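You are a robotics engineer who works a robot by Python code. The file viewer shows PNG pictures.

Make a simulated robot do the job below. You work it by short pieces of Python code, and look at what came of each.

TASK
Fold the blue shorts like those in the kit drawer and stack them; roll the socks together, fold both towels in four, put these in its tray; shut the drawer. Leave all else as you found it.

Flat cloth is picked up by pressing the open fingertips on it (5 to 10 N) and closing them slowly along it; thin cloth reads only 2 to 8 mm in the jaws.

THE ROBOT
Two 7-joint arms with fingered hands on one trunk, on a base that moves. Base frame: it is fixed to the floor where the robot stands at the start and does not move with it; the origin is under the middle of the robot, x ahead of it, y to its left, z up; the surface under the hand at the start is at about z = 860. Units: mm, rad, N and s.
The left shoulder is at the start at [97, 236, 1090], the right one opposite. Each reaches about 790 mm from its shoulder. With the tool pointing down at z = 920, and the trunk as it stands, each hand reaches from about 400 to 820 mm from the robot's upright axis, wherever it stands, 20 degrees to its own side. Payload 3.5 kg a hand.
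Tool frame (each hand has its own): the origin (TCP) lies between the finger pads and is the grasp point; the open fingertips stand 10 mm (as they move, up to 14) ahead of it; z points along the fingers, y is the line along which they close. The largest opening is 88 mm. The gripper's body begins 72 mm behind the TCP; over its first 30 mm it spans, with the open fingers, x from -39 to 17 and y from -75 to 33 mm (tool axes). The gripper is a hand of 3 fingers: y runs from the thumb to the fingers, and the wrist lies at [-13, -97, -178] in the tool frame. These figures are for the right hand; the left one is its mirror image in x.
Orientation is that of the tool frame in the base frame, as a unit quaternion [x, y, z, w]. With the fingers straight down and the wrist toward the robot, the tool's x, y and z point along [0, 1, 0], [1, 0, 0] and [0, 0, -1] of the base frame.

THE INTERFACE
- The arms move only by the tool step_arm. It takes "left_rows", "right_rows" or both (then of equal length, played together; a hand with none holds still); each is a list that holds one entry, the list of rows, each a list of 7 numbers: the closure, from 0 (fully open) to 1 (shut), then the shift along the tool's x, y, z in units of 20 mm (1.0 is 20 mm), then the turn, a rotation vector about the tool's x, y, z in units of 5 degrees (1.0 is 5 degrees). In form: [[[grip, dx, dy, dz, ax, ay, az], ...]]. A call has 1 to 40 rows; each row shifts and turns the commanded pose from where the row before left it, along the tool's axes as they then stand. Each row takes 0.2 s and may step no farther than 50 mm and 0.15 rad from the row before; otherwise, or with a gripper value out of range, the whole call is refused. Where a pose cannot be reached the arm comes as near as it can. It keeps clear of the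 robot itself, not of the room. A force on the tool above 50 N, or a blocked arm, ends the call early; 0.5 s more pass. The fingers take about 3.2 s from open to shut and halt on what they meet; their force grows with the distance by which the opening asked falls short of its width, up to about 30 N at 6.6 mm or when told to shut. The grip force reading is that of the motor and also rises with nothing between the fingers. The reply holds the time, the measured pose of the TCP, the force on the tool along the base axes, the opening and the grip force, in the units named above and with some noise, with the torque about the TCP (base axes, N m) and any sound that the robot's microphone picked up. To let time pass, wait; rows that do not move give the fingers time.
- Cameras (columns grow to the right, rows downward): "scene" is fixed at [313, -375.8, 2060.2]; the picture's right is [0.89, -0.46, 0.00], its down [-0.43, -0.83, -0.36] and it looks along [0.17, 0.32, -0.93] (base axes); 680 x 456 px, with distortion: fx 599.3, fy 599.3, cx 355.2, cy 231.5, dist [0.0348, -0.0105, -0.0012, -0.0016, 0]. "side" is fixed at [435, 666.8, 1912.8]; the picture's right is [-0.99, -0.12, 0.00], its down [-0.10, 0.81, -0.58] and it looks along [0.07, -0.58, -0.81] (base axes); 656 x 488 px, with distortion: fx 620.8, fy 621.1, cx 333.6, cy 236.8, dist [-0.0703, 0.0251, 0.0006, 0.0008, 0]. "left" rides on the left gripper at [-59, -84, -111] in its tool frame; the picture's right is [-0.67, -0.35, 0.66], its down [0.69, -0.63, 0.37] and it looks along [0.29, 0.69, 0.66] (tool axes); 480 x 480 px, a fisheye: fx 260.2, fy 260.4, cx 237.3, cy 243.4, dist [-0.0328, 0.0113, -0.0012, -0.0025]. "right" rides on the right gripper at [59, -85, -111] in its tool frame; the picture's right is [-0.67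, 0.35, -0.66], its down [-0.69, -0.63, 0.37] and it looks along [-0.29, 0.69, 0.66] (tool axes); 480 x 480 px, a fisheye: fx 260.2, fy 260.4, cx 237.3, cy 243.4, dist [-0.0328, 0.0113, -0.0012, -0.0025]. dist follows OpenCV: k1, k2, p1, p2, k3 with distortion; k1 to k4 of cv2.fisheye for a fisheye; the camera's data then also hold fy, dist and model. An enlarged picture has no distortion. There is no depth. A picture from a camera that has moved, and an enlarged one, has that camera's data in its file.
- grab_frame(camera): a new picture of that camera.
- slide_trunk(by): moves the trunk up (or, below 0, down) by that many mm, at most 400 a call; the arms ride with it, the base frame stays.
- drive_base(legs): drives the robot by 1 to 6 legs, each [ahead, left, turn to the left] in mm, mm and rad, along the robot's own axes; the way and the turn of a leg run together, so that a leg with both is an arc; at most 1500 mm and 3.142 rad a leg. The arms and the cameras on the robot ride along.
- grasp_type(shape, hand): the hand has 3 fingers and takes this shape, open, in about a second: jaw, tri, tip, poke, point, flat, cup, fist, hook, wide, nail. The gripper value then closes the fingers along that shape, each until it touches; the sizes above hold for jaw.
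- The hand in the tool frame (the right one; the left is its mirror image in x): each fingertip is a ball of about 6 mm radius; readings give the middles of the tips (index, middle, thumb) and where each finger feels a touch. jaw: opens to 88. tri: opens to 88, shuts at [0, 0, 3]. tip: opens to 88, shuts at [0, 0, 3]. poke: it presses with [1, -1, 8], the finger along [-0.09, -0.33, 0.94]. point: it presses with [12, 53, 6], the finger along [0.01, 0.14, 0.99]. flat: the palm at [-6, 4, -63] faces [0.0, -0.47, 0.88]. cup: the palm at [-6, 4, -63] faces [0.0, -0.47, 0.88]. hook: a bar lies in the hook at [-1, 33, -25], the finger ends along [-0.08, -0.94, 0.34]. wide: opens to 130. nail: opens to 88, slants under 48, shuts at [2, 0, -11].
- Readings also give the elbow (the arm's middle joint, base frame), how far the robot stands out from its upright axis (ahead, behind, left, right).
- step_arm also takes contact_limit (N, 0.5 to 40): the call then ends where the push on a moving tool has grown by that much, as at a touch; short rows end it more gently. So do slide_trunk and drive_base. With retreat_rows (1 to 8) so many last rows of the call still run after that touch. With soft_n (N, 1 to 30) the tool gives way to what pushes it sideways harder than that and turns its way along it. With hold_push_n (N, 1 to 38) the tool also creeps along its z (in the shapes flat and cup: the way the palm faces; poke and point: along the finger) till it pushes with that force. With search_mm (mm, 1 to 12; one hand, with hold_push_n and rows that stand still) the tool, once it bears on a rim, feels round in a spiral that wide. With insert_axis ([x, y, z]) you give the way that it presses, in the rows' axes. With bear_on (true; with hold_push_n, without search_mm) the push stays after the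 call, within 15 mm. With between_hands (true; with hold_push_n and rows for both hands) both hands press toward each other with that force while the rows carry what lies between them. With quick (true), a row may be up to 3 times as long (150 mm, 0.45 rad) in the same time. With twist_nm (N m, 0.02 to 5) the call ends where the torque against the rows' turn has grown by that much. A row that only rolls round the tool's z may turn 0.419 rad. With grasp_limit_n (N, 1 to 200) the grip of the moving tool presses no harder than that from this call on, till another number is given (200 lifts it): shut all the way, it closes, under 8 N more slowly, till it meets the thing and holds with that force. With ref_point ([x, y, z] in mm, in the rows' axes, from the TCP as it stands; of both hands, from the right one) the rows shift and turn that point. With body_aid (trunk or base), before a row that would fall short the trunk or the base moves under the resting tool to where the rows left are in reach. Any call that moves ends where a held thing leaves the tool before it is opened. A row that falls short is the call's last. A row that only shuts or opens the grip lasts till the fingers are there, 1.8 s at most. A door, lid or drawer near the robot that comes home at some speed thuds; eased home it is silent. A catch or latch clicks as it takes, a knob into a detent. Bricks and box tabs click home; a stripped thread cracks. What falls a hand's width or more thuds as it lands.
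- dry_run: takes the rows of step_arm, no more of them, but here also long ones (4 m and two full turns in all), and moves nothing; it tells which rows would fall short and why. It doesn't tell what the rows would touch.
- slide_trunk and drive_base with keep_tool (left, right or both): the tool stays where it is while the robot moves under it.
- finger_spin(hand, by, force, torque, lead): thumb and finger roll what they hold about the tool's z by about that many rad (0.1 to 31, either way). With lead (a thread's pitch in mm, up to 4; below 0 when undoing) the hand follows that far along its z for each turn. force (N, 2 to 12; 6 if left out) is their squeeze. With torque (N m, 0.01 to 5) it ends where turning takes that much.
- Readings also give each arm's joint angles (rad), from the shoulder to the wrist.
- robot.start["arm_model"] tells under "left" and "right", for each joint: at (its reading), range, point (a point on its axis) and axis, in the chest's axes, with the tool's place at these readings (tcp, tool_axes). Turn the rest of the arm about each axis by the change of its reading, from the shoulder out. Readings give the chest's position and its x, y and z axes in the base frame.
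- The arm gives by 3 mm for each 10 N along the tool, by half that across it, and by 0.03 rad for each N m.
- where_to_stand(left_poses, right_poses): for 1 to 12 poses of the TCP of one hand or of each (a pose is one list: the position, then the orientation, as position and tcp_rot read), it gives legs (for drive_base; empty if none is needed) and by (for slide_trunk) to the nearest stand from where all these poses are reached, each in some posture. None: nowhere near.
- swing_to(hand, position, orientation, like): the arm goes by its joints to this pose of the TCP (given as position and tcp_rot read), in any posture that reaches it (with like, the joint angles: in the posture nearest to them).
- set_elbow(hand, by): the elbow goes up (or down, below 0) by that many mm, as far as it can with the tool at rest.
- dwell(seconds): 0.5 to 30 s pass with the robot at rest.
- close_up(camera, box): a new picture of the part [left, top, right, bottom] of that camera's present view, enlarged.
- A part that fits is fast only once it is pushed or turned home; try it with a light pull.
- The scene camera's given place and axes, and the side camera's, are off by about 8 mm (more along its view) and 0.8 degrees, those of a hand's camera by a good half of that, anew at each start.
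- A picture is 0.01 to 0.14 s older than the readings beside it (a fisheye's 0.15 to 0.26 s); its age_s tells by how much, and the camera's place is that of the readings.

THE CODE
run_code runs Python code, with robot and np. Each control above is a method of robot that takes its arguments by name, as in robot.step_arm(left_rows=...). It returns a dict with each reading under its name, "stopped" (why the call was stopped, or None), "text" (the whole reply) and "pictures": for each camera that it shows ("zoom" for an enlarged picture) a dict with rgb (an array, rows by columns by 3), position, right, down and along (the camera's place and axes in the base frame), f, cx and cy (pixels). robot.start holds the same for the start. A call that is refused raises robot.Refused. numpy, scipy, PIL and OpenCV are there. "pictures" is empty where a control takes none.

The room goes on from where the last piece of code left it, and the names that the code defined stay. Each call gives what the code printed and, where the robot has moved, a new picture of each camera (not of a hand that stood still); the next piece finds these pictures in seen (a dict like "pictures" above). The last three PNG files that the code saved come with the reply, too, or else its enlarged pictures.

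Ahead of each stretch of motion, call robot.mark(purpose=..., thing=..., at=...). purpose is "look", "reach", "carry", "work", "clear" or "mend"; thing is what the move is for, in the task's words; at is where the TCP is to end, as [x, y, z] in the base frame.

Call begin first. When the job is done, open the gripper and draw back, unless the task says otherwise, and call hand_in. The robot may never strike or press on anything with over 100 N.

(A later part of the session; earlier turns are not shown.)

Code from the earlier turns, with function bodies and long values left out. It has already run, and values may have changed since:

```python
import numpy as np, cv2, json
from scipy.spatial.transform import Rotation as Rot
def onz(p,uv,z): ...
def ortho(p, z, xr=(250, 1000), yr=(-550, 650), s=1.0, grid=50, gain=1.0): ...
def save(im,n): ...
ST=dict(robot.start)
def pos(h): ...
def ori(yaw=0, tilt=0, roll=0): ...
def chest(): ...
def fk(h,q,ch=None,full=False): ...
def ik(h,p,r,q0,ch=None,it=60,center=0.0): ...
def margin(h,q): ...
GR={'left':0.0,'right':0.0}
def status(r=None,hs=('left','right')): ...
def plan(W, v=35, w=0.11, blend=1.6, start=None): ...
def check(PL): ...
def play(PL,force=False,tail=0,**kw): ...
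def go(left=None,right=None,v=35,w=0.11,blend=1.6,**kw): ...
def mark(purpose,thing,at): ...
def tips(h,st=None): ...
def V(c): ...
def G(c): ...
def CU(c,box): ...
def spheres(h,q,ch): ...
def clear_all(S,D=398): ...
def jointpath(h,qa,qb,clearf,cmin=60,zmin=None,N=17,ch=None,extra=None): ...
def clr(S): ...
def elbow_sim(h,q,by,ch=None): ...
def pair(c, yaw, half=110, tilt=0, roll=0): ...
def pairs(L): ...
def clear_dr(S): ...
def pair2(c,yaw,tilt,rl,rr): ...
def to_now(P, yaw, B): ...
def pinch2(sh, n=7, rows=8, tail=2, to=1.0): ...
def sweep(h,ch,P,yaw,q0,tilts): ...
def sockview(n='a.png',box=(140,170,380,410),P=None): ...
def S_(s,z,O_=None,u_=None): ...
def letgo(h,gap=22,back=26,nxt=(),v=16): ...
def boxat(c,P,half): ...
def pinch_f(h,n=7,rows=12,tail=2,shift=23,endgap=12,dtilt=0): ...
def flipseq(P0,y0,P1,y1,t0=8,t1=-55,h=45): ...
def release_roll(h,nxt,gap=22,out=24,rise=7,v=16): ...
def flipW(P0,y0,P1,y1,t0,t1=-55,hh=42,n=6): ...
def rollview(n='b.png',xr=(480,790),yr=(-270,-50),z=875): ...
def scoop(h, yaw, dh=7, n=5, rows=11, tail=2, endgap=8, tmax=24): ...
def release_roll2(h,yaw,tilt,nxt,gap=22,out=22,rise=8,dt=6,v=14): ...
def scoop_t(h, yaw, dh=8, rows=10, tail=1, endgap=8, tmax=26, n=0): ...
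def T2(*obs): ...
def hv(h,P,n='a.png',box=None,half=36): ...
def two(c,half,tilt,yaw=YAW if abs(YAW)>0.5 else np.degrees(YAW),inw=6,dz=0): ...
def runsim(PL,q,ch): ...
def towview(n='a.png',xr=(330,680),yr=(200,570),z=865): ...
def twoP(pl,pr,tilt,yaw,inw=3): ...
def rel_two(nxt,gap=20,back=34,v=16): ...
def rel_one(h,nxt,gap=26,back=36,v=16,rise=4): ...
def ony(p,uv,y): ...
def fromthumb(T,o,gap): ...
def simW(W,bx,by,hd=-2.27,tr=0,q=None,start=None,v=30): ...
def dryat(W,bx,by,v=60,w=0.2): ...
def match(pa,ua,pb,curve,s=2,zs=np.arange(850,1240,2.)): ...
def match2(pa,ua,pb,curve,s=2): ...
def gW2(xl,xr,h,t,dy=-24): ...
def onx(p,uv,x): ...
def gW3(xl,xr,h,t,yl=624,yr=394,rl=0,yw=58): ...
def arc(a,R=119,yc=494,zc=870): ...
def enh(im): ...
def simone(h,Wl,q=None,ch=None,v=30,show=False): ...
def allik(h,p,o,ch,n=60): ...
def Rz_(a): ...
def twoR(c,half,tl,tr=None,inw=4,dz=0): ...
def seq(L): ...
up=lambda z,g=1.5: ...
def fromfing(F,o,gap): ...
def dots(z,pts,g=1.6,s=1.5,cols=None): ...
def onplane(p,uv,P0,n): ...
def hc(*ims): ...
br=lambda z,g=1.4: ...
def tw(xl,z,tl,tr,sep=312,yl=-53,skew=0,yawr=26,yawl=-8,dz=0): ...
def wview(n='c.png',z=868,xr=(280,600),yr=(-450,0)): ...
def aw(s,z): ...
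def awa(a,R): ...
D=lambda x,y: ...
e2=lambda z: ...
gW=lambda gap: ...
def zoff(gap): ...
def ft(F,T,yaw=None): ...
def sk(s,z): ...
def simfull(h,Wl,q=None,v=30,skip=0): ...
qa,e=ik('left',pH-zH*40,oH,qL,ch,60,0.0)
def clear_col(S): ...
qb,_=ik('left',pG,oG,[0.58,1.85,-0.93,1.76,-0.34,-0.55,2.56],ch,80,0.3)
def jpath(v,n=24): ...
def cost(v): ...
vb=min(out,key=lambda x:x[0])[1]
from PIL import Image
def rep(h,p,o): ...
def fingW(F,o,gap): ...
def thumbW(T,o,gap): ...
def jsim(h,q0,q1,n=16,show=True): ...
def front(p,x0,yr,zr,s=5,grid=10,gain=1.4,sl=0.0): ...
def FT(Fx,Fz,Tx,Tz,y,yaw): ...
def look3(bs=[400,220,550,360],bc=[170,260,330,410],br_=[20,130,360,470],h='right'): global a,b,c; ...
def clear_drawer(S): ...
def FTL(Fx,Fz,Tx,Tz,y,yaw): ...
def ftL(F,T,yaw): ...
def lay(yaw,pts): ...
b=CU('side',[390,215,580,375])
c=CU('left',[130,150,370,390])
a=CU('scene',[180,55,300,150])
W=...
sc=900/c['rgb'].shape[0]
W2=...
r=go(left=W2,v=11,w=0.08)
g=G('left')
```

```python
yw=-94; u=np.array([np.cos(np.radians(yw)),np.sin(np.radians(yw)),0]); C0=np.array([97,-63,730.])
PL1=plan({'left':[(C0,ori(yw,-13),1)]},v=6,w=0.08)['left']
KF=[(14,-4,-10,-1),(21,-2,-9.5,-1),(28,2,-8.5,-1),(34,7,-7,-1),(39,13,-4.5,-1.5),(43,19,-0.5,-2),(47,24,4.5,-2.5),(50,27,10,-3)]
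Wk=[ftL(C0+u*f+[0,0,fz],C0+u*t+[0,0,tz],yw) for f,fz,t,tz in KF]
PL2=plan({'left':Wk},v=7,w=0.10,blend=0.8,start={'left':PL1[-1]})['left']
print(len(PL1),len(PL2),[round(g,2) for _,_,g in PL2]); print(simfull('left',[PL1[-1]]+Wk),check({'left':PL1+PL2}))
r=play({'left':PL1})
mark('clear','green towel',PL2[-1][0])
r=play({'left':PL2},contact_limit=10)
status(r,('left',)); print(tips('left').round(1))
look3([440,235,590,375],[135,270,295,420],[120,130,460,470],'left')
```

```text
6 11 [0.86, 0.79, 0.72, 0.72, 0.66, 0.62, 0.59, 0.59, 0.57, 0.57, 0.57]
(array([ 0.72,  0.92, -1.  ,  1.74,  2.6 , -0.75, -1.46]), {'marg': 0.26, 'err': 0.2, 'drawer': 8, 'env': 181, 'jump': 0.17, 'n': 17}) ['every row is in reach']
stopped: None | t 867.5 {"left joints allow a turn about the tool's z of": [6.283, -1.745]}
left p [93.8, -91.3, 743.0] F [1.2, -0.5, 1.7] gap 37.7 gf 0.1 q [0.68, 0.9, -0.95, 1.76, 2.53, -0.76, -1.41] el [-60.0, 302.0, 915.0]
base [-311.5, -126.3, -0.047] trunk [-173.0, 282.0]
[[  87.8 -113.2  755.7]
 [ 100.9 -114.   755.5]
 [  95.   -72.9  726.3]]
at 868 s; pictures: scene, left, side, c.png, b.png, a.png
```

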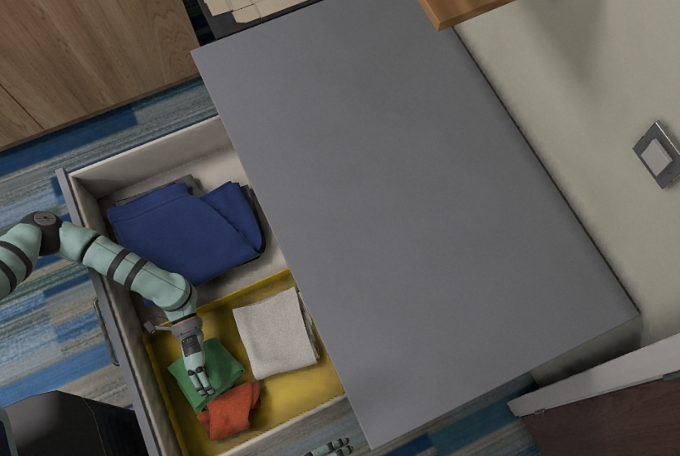

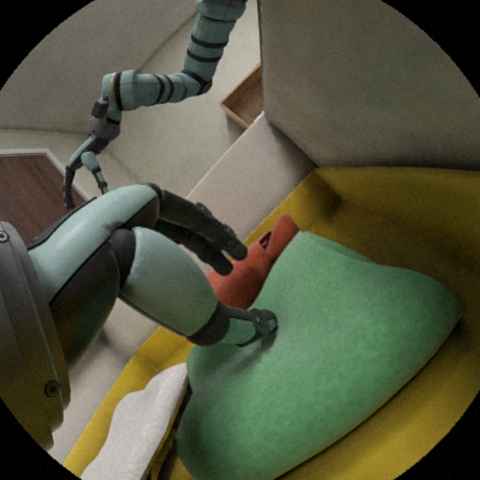

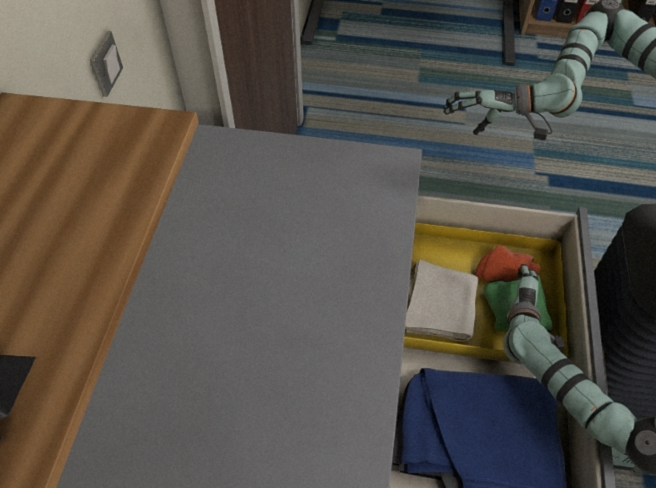

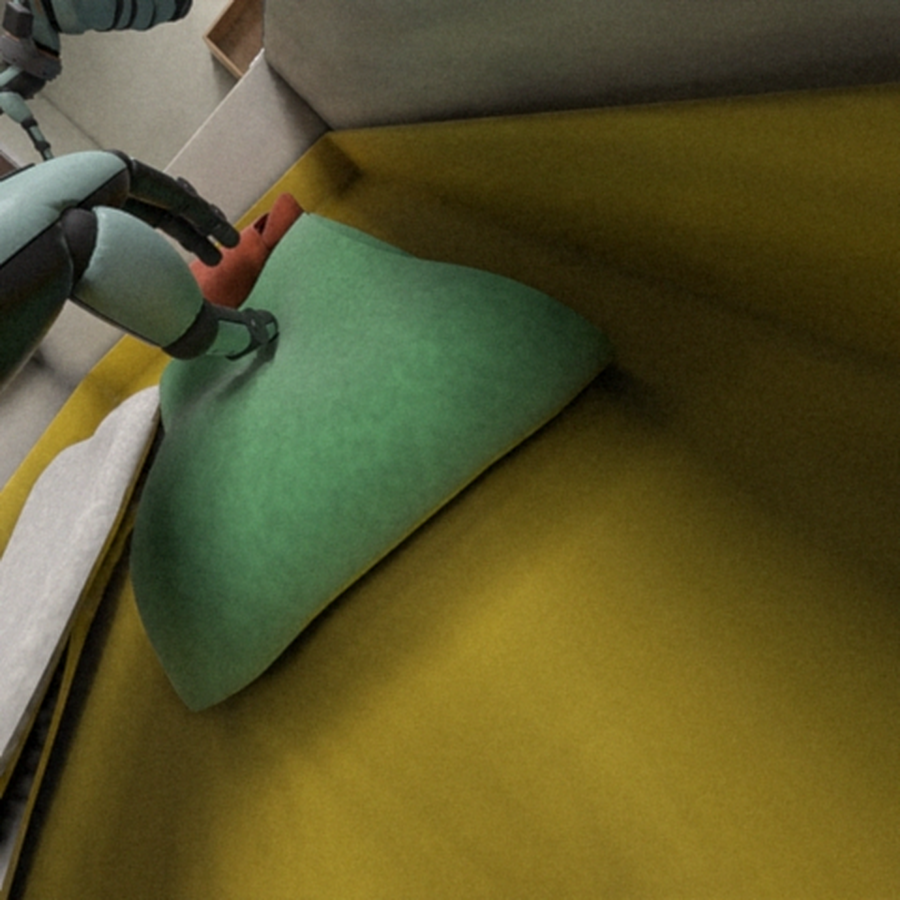

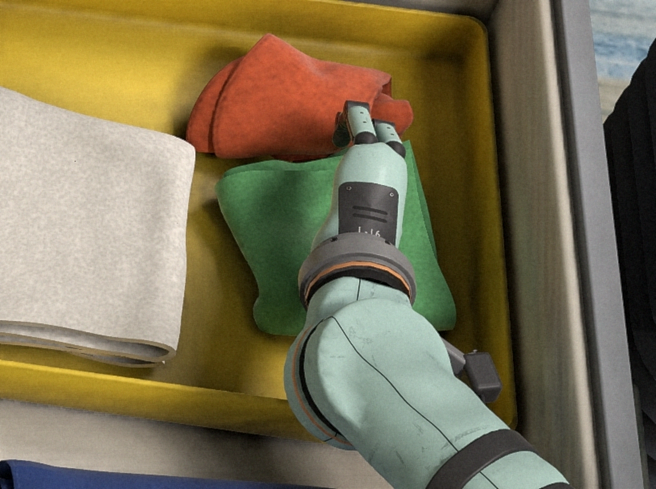

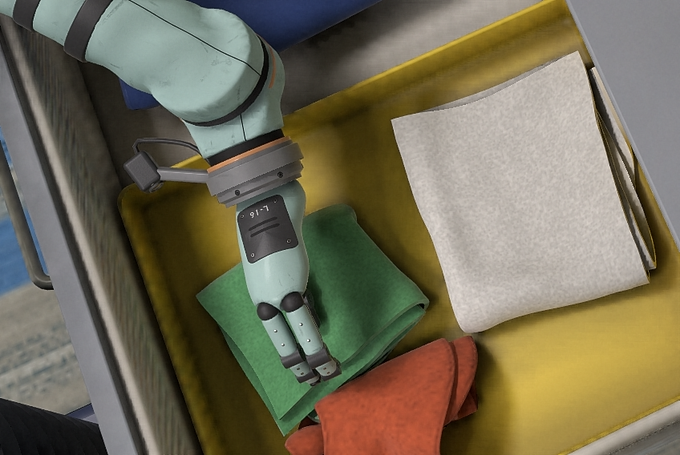

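```python
a=CU('scene',[160,335,265,440]); b=CU('side',[470,240,565,340])
save(hc(ortho(a,712,(0,210),(-220,70),3,25,1.4),ortho(b,712,(0,210),(-220,70),3,25,1.4)),'a.png')
a2=CU('scene',[185,370,255,425]); Image.fromarray(np.clip(a2['rgb']*1.5,0,255).astype(np.uint8)).save('b.png')
S=spheres('left',np.array(ST['left_joint angles']),chest()); print(clear_drawer(S).round())
```

```text
[265. 220. 175. 130.  85.  41.  46.  20.   4.   9.  37.  73.  60.  62.
  75.  75.  73.  20.]
at 868 s; pictures: a.png, b.png
```

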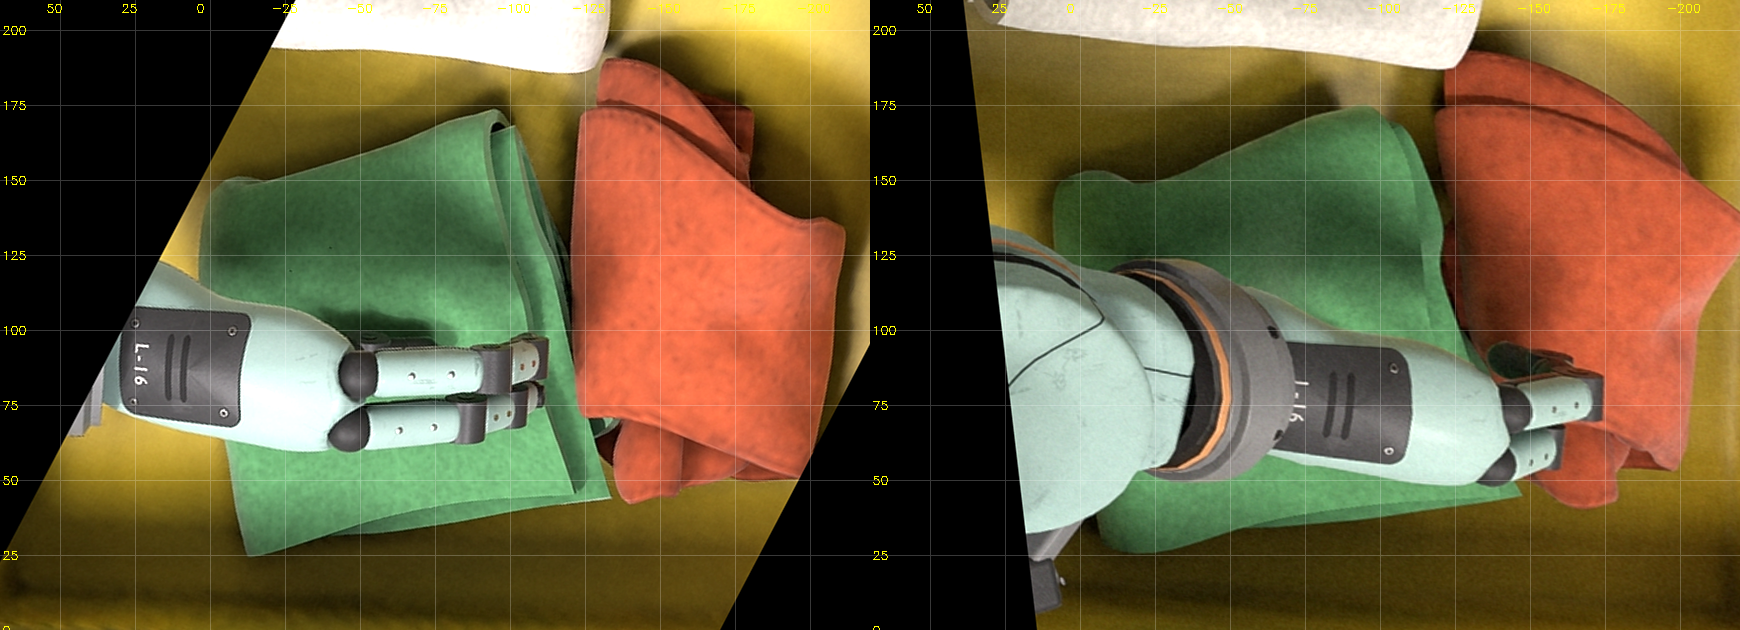

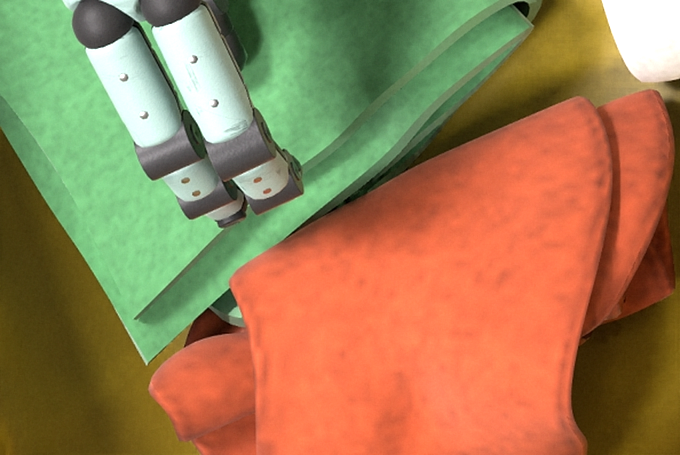

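```python
Wa=[ftL((94,-104,741),(95.5,-73,727),-94),ftL((94,-100,727),(95.5,-72,724),-94)]
Wb=[ftL((94,-99,712.5),(95.5,-71,712),-94)]
print(simfull('left',Wa),simfull('left',Wa+Wb,skip=3),[round(w[2],2) for w in Wa+Wb])
mark('carry','green towel',(97,-48,714))
r=go(left=Wa,v=8,w=0.1)
r=go(left=Wb,v=3.5,contact_limit=5)
status(r,('left',)); tp=tips('left'); print(tp.round(1))
look3([440,235,590,375],[135,270,295,420],[120,130,460,470],'left')
```

```text
(array([ 1.3 ,  0.97, -1.59,  1.91,  1.78, -0.49, -0.51]), {'marg': 0.36, 'err': 0.3, 'drawer': 8, 'env': 182, 'jump': 0.15, 'n': 9}) (array([ 1.36,  0.93, -1.67,  1.89,  1.65, -0.52, -0.34]), {'marg': 0.36, 'err': 0.3, 'drawer': 21, 'env': 182, 'jump': 0.16, 'n': 10}) [0.75, 0.82, 0.82]
STOP stopped in row 5 (left hand): the force on the tool changed by as much as was asked; the commanded pose now lies on the row's line, as far along as the tool got
stopped: stopped in row 5 (left hand): the force on the tool changed by as much as was asked; the commanded pose now lies on the row's line, as far along as the tool got | t 871.4 {"left joints allow a turn about the tool's z of": [4.014, 0.0], 'stopped in row 5 (left hand)': "the force on the tool changed by as much as was asked; the commanded pose now lies on the row's line, as far along as the tool got"}
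left p [93.7, -85.8, 722.1] F [0.2, 0.1, 5.2] gap 8.5 gf 1.0 q [1.34, 0.95, -1.62, 1.93, 1.66, -0.53, -0.35] el [44.0, 263.0, 1033.0]
base [-311.5, -126.3, -0.047] trunk [-173.0, 282.0]
[[ 87.6 -93.4 719.3]
 [101.6 -95.5 719.5]
 [ 94.2 -78.4 720.1]]
at 871 s; pictures: scene, left, side, c.png, b.png, a.png
```

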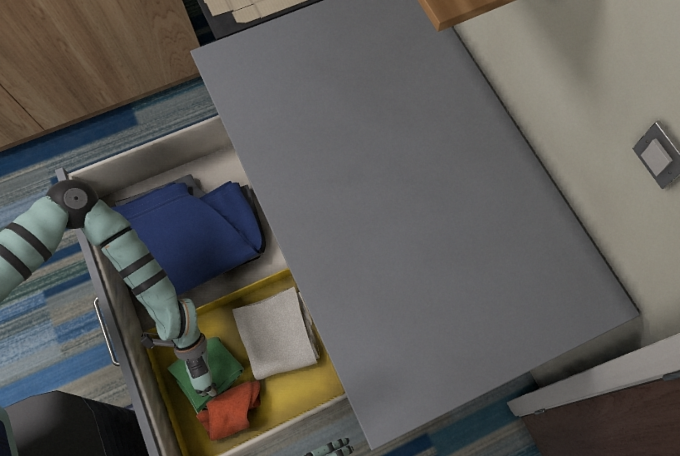

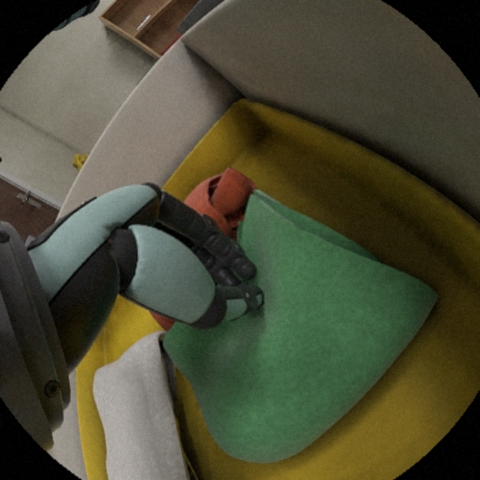

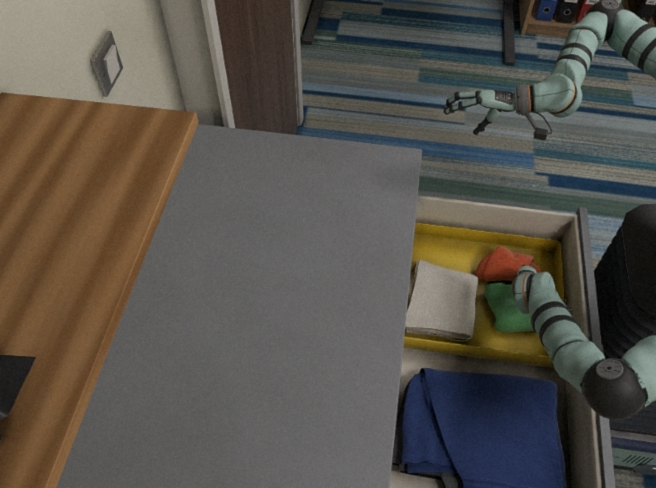

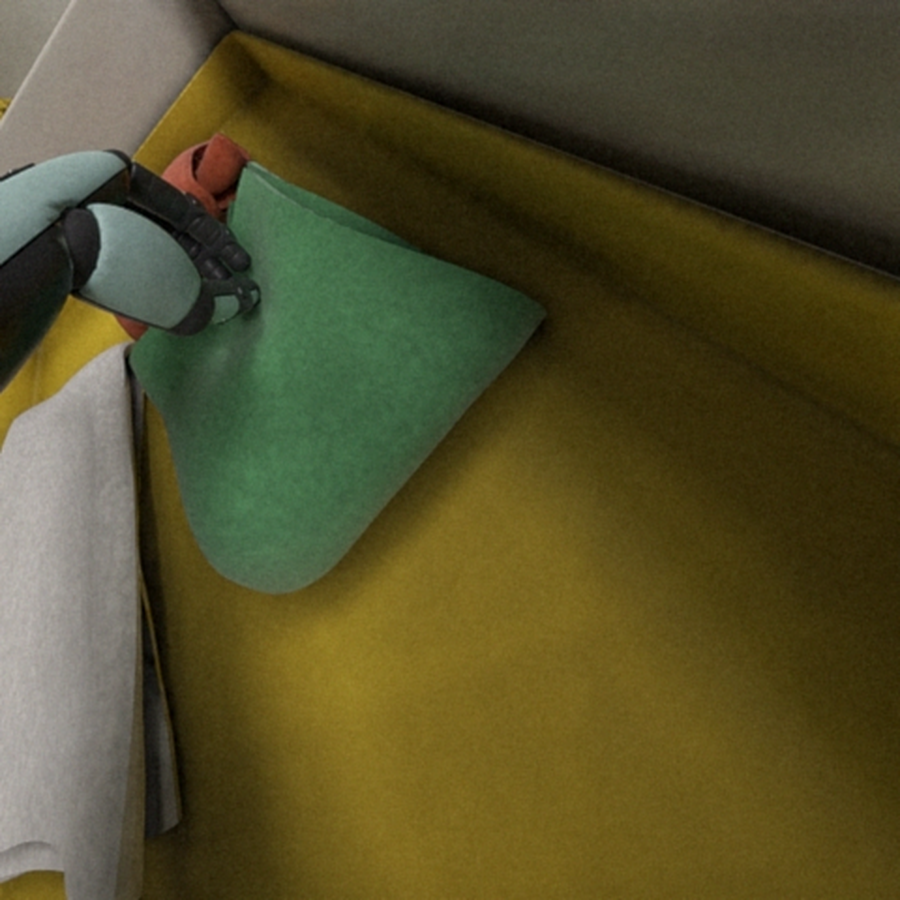

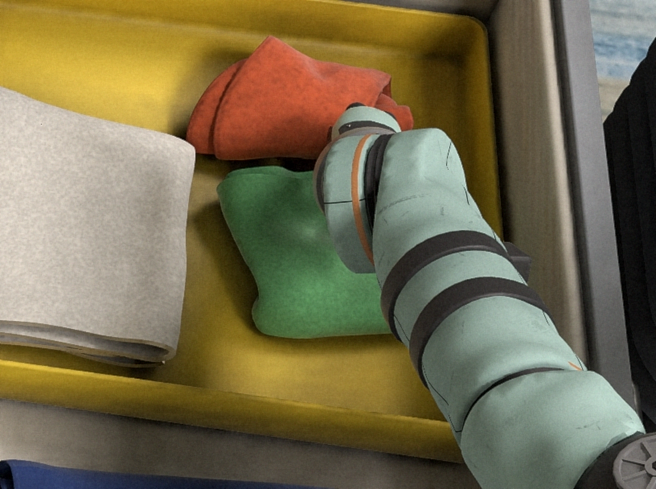

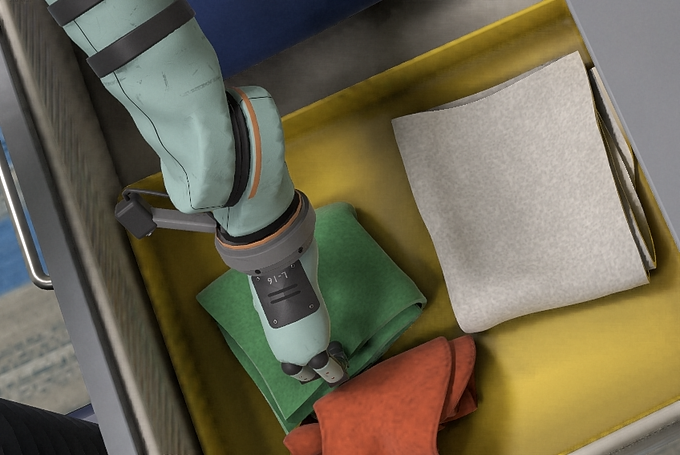

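```python
p=pos('left'); g_=GR['left']
W=[(p+[3,38,-0.3],ori(-104,1),g_)]
r=go(left=W,v=7,w=0.06)
status(r,('left',))
look3([440,235,590,375],[135,270,295,420],[120,130,460,470],'left')
```

```text
stopped: None | t 873.1 {"left joints allow a turn about the tool's z of": [3.84, -0.175]}
left p [96.4, -48.4, 722.2] F [-0.2, -1.6, 3.8] gap 8.5 gf 0.7 q [1.3, 1.02, -1.56, 1.89, 1.97, -0.7, -0.73] el [32.0, 281.0, 1035.0]
base [-311.5, -126.3, -0.047] trunk [-173.0, 282.0]
at 873 s; pictures: scene, left, side, c.png, b.png, a.png
```

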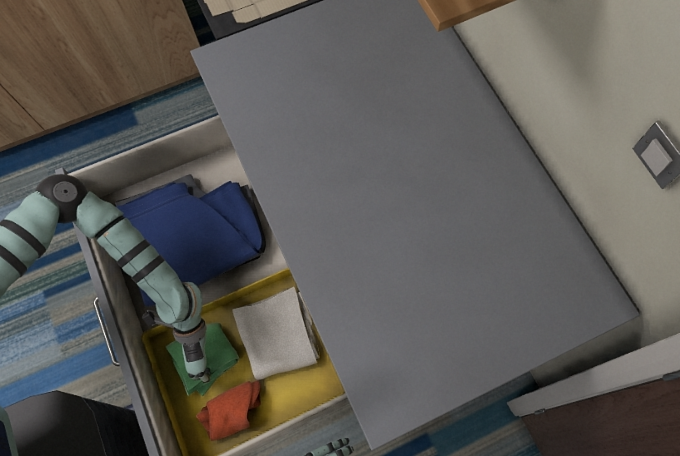

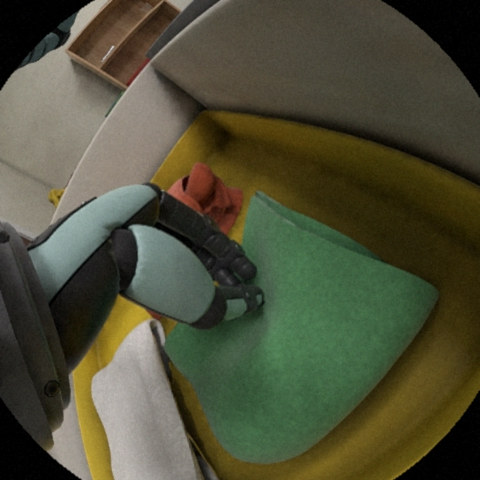

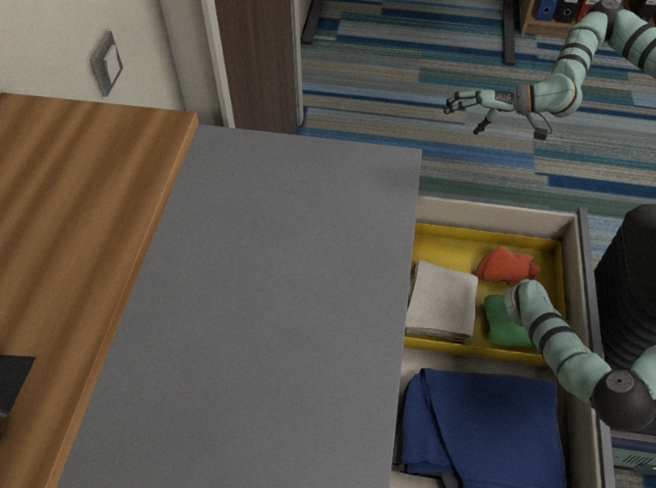

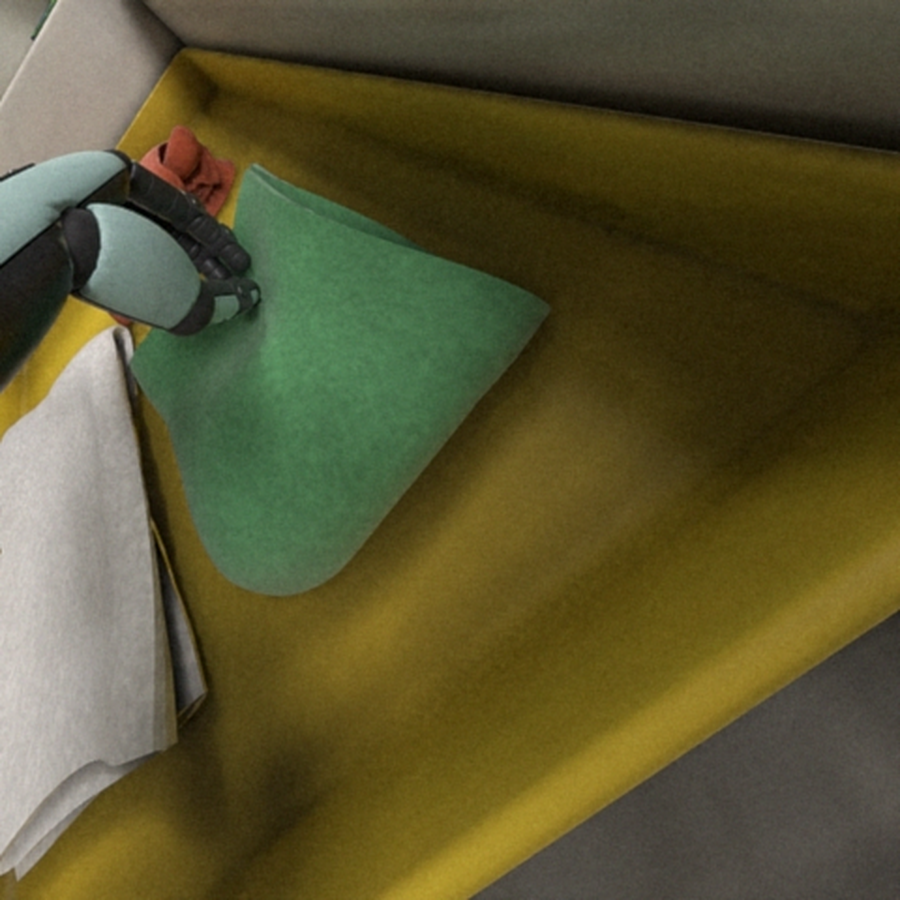

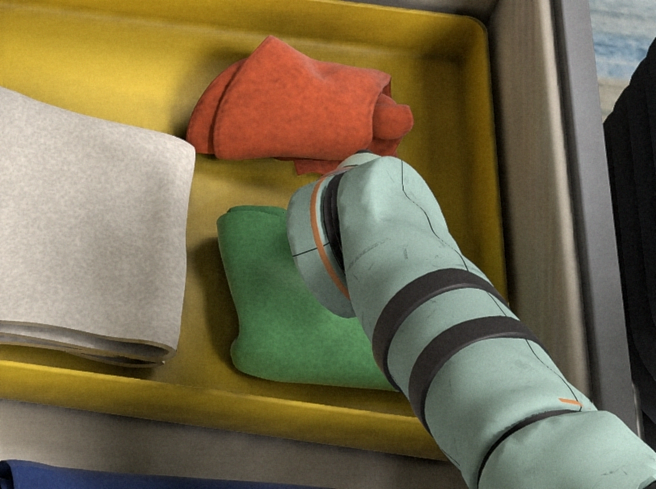

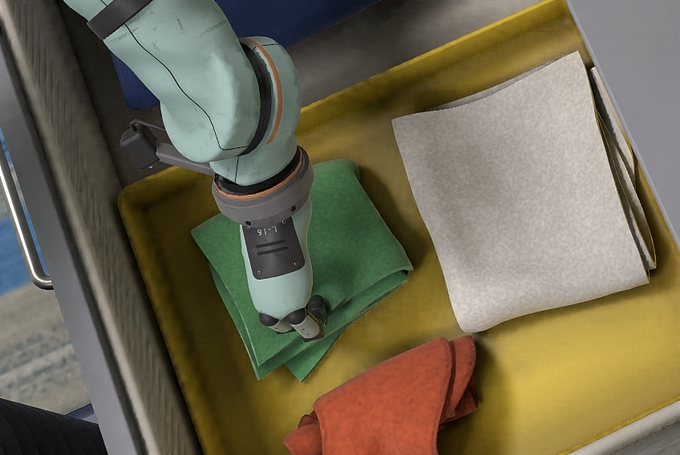

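```python
print(np.round(qa,2),np.round(qb,2))
ch=chest()
for i,q in enumerate(jpath(vb,13)):
    p,R,pts,ax=fk('left',q,ch,True); y=R[:,1]
    print(i,q.round(2),p.round(),'yaw',round(np.degrees(np.arctan2(y[1],y[0]))),'tilt',round(np.degrees(np.arcsin(y[2]))),'z',R[:,2].round(2),'wrist',pts[5].round(),'el',pts[3].round())
print(ST['stands out'],ST['chest position'])
```

```text
[-0.1   1.13 -1.42  2.12 -1.2  -2.1   2.88] [ 0.01  1.7  -0.21  1.73 -0.14 -0.48  2.16]
0 [-0.1   1.13 -1.42  2.12 -1.2  -2.1   2.88] [-85. 131. 764.] yaw -2 tilt 64 z [ 0.9  -0.04 -0.44] wrist [-287.  151.  755.] el [-266.  371.  940.]
1 [-0.15  1.4  -1.39  2.19 -1.28 -2.17  2.84] [-87. 181. 817.] yaw -40 tilt 65 z [ 0.94 -0.01 -0.33] wrist [-285.  222.  792.] el [-251.  401. 1014.]
2 [-0.18  1.65 -1.34  2.26 -1.3  -2.18  2.8 ] [-75. 215. 860.] yaw -63 tilt 58 z [ 0.96 -0.02 -0.29] wrist [-267.  275.  836.] el [-227.  411. 1086.]
3 [-0.2   1.88 -1.27  2.32 -1.28 -2.13  2.75] [-51. 237. 892.] yaw -71 tilt 47 z [ 0.96 -0.01 -0.29] wrist [-240.  310.  880.] el [-200.  403. 1150.]
4 [-0.21  2.08 -1.19  2.36 -1.2  -2.04  2.7 ] [-18. 253. 913.] yaw -73 tilt 38 z [ 0.94  0.03 -0.33] wrist [-206.  329.  921.] el [-176.  383. 1202.]
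5 [-0.21  2.24 -1.09  2.39 -1.1  -1.9   2.64] [ 20. 269. 926.] yaw -71 tilt 29 z [ 0.92  0.11 -0.36] wrist [-169.  335.  954.] el [-156.  358. 1240.]
6 [-0.19  2.36 -0.98  2.39 -0.97 -1.74  2.58] [ 60. 285. 933.] yaw -66 tilt 22 z [ 0.89  0.22 -0.4 ] wrist [-132.  334.  979.] el [-142.  335. 1266.]
7 [-0.17  2.42 -0.86  2.37 -0.82 -1.54  2.51] [ 99. 304. 938.] yaw -59 tilt 17 z [ 0.84  0.34 -0.43] wrist [-94. 329. 997.] el [-136.  320. 1281.]
8 [-0.15  2.43 -0.74  2.32 -0.66 -1.33  2.45] [137. 324. 941.] yaw -51 tilt 16 z [ 0.76  0.44 -0.47] wrist [ -55.  323. 1008.] el [-135.  317. 1284.]
9 [-0.11  2.37 -0.61  2.23 -0.51 -1.12  2.38] [173. 341. 942.] yaw -41 tilt 19 z [ 0.68  0.5  -0.54] wrist [ -15.  320. 1016.] el [-140.  328. 1274.]
10 [-0.07  2.23 -0.47  2.11 -0.36 -0.89  2.31] [210. 357. 942.] yaw -29 tilt 26 z [ 0.61  0.47 -0.64] wrist [  26.  325. 1022.] el [-150.  351. 1248.]
11 [-0.03  2.01 -0.34  1.94 -0.24 -0.68  2.24] [244. 376. 938.] yaw -12 tilt 33 z [ 0.58  0.34 -0.74] wrist [  62.  344. 1021.] el [-163.  382. 1196.]
12 [ 0.01  1.7  -0.21  1.73 -0.14 -0.48  2.16] [269. 410. 918.] yaw 12 tilt 38 z [ 0.6   0.13 -0.79] wrist [ 84. 384. 998.] el [-178.  405. 1113.]
[630.0, 260.0, 500.0, 540.0] [-274.1, -129.5, 1092.3]
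at 873 s; pictures: none, as the robot has not moved
```

```python
def oz(az,el,roll):
    # tool z by azimuth / downward elevation; roll 0 = thumb below
    return ori(az,90-el)*Rot.from_euler('z',roll,degrees=True)
q0=np.array(ST['left_joint angles']); print(q0)
out=[]
for yy in (150,200):
  for az in (-10,-25,-40):
    for el in (20,35,50):
      for roll in (-90,-60,-30,0,30,60,90):
        o=oz(az,el,roll)
        if o.apply([0,0,1])[0]<0.6: continue
        p=np.array([-52,yy,800.])
        for seed in (q0,[0.2,1.6,-1.3,2.3,0.5,-1.5,0.5],[0,1.4,-1.39,2.19,-1.28,-2.17,2.0]):
            q,e=ik('left',p,o,seed,ch,80,0.4)
            if e<1 and margin('left',q)>0.12:
                S=spheres('left',q,ch); f=fk('left',q,ch,True)
                out.append((round(float(np.abs(q-q0).max()),2),round(float(np.linalg.norm(q-q0)),2),yy,az,el,roll,round(margin('left',q),2),q.round(2).tolist(),f[2][5].round().tolist(),f[2][3].round().tolist()))
out.sort(key=lambda t:t[1])
for o_ in out[:25]: print(o_)
```

```text
[ 1.297  1.018 -1.562  1.888  1.972 -0.7   -0.731]
(1.46, 2.65, 150, -25, 35, 90, 0.12, [0.24, 1.98, -1.32, 2.39, 0.51, 0.73, -1.42], [-136.0, 296.0, 912.0], [-184.0, 393.0, 1179.0])
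(1.8, 2.89, 150, -25, 35, 60, 0.23, [-0.02, 1.85, -1.17, 2.29, 0.55, 1.1, -1.33], [-165.0, 302.0, 871.0], [-192.0, 404.0, 1139.0])
(2.0, 3.0, 200, -25, 35, 60, 0.36, [0.13, 1.9, -1.37, 2.15, 0.41, 1.3, -1.28], [-165.0, 352.0, 871.0], [-188.0, 400.0, 1153.0])
(2.04, 3.04, 150, -25, 35, 30, 0.27, [-0.21, 1.69, -1.06, 2.25, 0.62, 1.34, -1.19], [-199.0, 284.0, 838.0], [-218.0, 410.0, 1096.0])
(1.69, 3.09, 150, -25, 20, 90, 0.24, [-0.18, 1.85, -0.98, 2.27, 0.45, 0.99, -1.75], [-158.0, 307.0, 873.0], [-195.0, 404.0, 1140.0])
(1.91, 3.12, 200, -25, 20, 90, 0.38, [0.1, 1.9, -1.32, 2.14, 0.31, 1.21, -1.73], [-158.0, 357.0, 873.0], [-188.0, 400.0, 1155.0])
(2.05, 3.13, 150, -40, 35, -30, 0.24, [-0.76, -0.04, 0.43, 2.27, 2.36, -1.06, -1.01], [-227.0, 248.0, 828.0], [-466.0, 101.0, 892.0])
(2.13, 3.13, 200, -40, 35, -60, 0.18, [-0.83, 0.02, 0.44, 2.34, 2.08, -0.7, -0.49], [-240.0, 256.0, 853.0], [-483.0, 116.0, 914.0])
(2.11, 3.14, 150, -25, 35, 0, 0.24, [-0.44, 1.49, -0.86, 2.27, 0.75, 1.41, -1.0], [-229.0, 247.0, 822.0], [-268.0, 407.0, 1057.0])
(2.11, 3.14, 150, -40, 20, -60, 0.22, [-0.81, -0.18, 0.35, 2.24, 2.4, -0.89, -0.75], [-245.0, 211.0, 805.0], [-467.0, 54.0, 900.0])
(2.25, 3.14, 200, -25, 35, 30, 0.39, [-0.05, 1.77, -1.27, 2.12, 0.51, 1.55, -1.15], [-199.0, 334.0, 838.0], [-202.0, 408.0, 1116.0])
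(1.98, 3.16, 150, -25, 35, -30, 0.16, [-0.68, 1.23, -0.61, 2.35, 0.97, 1.27, -0.76], [-247.0, 199.0, 828.0], [-346.0, 383.0, 1026.0])
(2.08, 3.18, 150, -40, 35, 0, 0.32, [-0.62, 0.08, 0.51, 2.16, 2.54, -1.42, -1.26], [-198.0, 289.0, 822.0], [-441.0, 143.0, 869.0])
(2.21, 3.18, 200, -40, 20, -90, 0.16, [-0.91, 0.09, 0.32, 2.35, 1.96, -0.44, 0.01], [-246.0, 236.0, 849.0], [-497.0, 126.0, 935.0])
(2.03, 3.19, 150, -25, 20, 60, 0.37, [-0.14, 1.68, -1.07, 2.14, 0.35, 1.33, -1.5], [-177.0, 308.0, 825.0], [-213.0, 410.0, 1091.0])
(2.07, 3.2, 150, -40, 35, 30, 0.23, [-0.56, 0.27, 0.51, 2.12, 2.63, -1.63, -1.52], [-159.0, 318.0, 838.0], [-421.0, 202.0, 869.0])
(2.19, 3.2, 200, -40, 35, -30, 0.34, [-0.64, -0.02, 0.63, 2.17, 2.43, -1.22, -0.87], [-227.0, 298.0, 828.0], [-445.0, 116.0, 871.0])
(2.4, 3.21, 200, -25, 35, 0, 0.34, [-0.18, 1.65, -1.2, 2.17, 0.67, 1.7, -0.99], [-229.0, 297.0, 822.0], [-223.0, 411.0, 1086.0])
(2.13, 3.21, 200, -40, 20, -60, 0.24, [-0.69, -0.16, 0.57, 2.17, 2.41, -1.03, -0.56], [-245.0, 261.0, 805.0], [-448.0, 70.0, 877.0])
(2.06, 3.22, 150, -40, 20, -30, 0.21, [-0.64, -0.16, 0.5, 2.09, 2.65, -1.34, -1.05], [-228.0, 248.0, 776.0], [-436.0, 72.0, 865.0])
(2.03, 3.22, 150, -40, 35, 60, 0.26, [-0.53, 0.49, 0.46, 2.15, 2.61, -1.72, -1.81], [-122.0, 327.0, 871.0], [-401.0, 262.0, 888.0])
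(2.48, 3.23, 200, -25, 35, -30, 0.22, [-0.26, 1.57, -1.15, 2.29, 0.89, 1.78, -0.82], [-247.0, 249.0, 828.0], [-242.0, 410.0, 1066.0])
(2.24, 3.25, 200, -40, 35, 0, 0.22, [-0.54, 0.12, 0.67, 2.04, 2.64, -1.57, -1.15], [-198.0, 339.0, 822.0], [-421.0, 161.0, 856.0])
(1.98, 3.26, 150, -40, 35, 90, 0.27, [-0.55, 0.72, 0.42, 2.25, 2.46, -1.66, -2.12], [-96.0, 313.0, 912.0], [-383.0, 316.0, 926.0])
(2.29, 3.29, 150, -25, 20, 30, 0.44, [-0.17, 1.51, -1.09, 2.07, 0.36, 1.59, -1.29], [-202.0, 286.0, 788.0], [-234.0, 408.0, 1046.0])
at 873 s; pictures: none, as the robot has not moved
```

```python
g_=GR['left']
W=[(pos('left')+[0,4,40],ori(-102,3),g_),((85,70,880),ori(-88,18),g_),((60,150,905),ori(-75,28),g_)]
print(simfull('left',W),check(plan({'left':W},28)))
mark('clear','green towel',W[-1][0])
r=go(left=W[:2],v=24,w=0.1)
status(r,('left',))
a=CU('scene',[140,265,340,456]); b=CU('side',[395,215,580,370]); g=G('left')
save(hc(ortho(a,714,(0,365),(-240,75),2.4,25,1.3),ortho(b,714,(0,365),(-240,75),2.4,25,1.3)),'a.png')
a2=CU('scene',[160,325,255,410]); Image.fromarray(np.clip(a2['rgb']*1.3,0,255).astype(np.uint8)).save('b.png')
c=CU('left',[150,110,400,360]); Image.fromarray(np.clip(c['rgb']*1.3,0,255).astype(np.uint8)).resize((900,900),Image.LANCZOS).save('c.png')
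```

```text
(array([-0.38,  1.48,  0.34,  2.1 ,  2.84, -1.01, -1.16]), {'marg': 0.02, 'err': 0.3, 'drawer': 38, 'env': 175, 'jump': 0.73, 'n': 12}) ['every row is in reach']
stopped: None | t 875.8 {"left joints allow a turn about the tool's z of": [3.665, -0.524]}
left p [85.5, 70.6, 879.6] F [0.8, -1.1, -1.5] gap 14.6 gf 0.1 q [1.04, 1.7, -1.16, 2.16, 2.79, -0.77, -1.25] el [-112.0, 389.0, 1134.0]
base [-311.5, -126.3, -0.047] trunk [-173.0, 282.0]
at 876 s; pictures: scene, left, side, a.png, b.png, c.png
```

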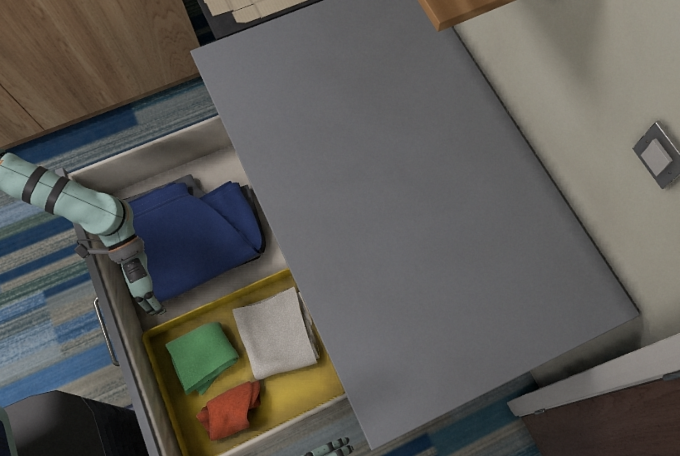

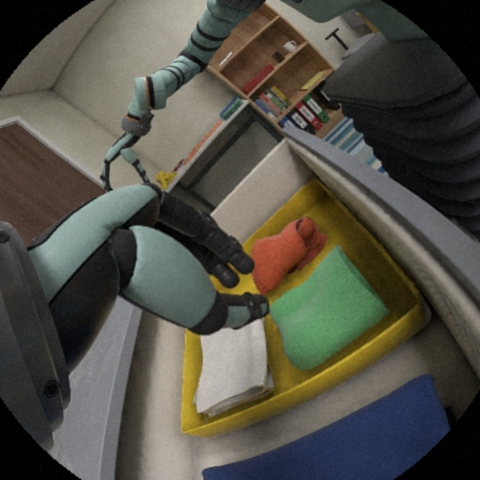

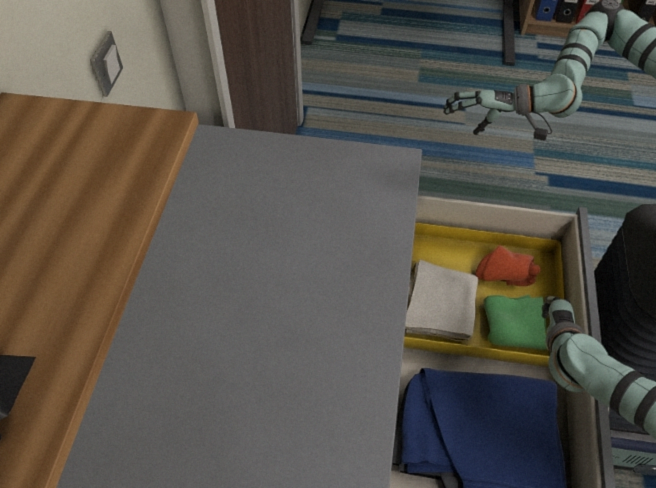

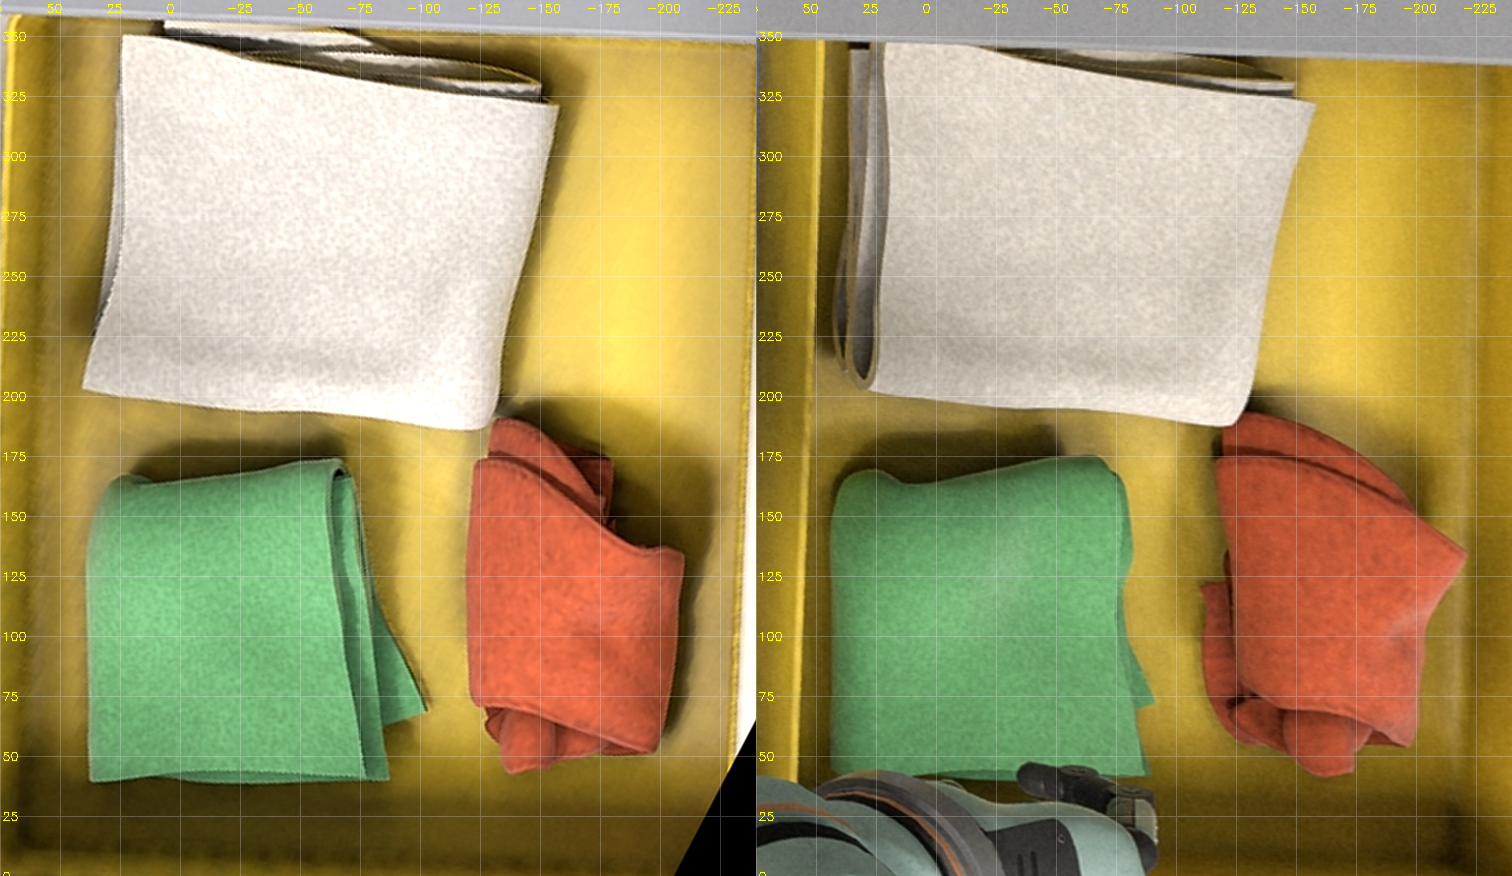

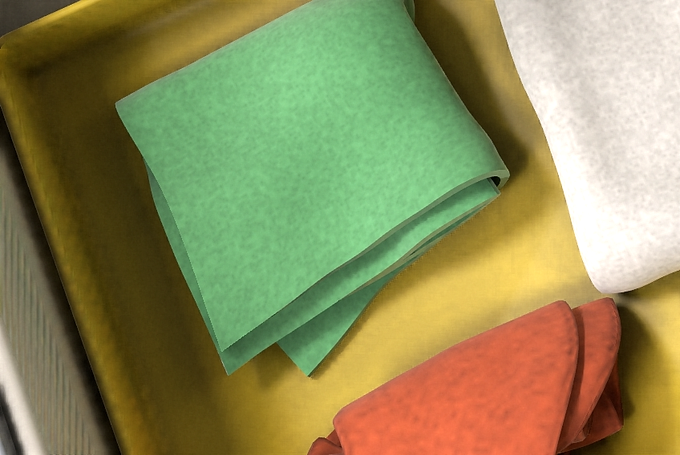

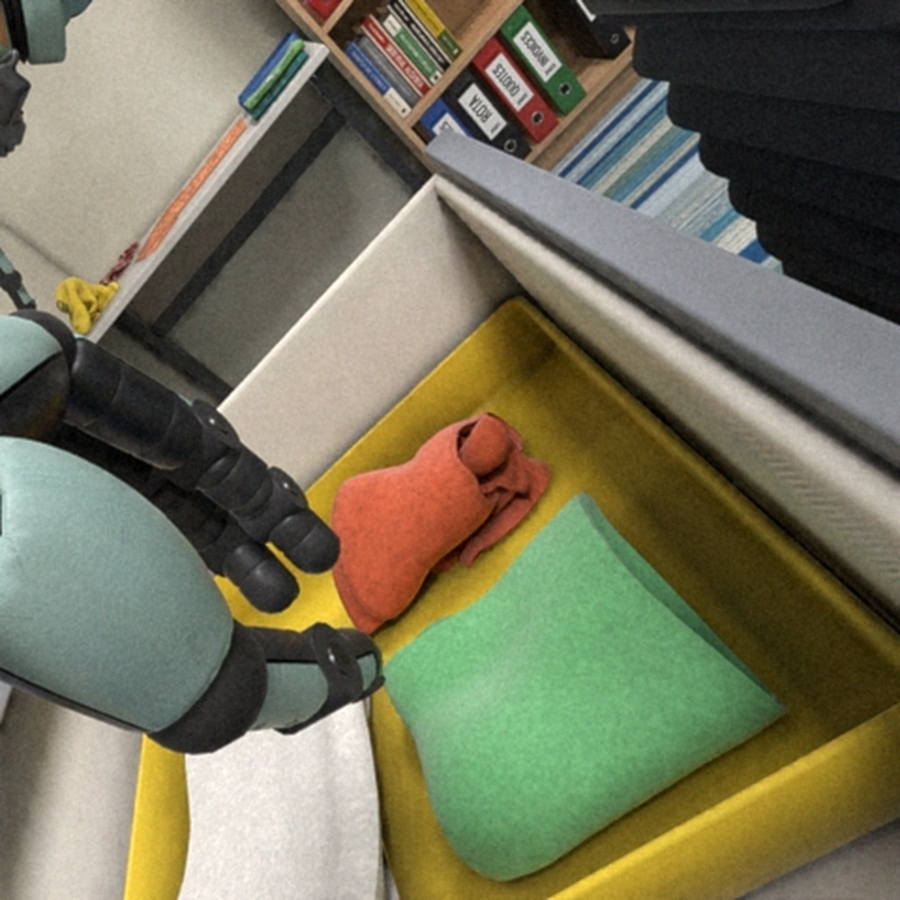

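```python
a=CU('scene',[178,350,246,400]); 
def enh2(im,g=1.6,gam=0.7): return (np.clip(im/255*g,0,1)**gam*255).astype(np.uint8)
Image.fromarray(enh2(a['rgb'],1.2)).resize((1360,int(1360*a['rgb'].shape[0]/a['rgb'].shape[1])),Image.LANCZOS).save('a.png')
c=CU('left',[262,235,402,380]); Image.fromarray(enh2(c['rgb'],1.2)).resize((960,960),Image.LANCZOS).save('b.png')
b=CU('side',[478,285,558,355]); Image.fromarray(enh2(b['rgb'],1.5)).resize((1200,int(1200*b['rgb'].shape[0]/b['rgb'].shape[1])),Image.LANCZOS).save('c.png')
```

```text
at 876 s; pictures: a.png, b.png, c.png
```

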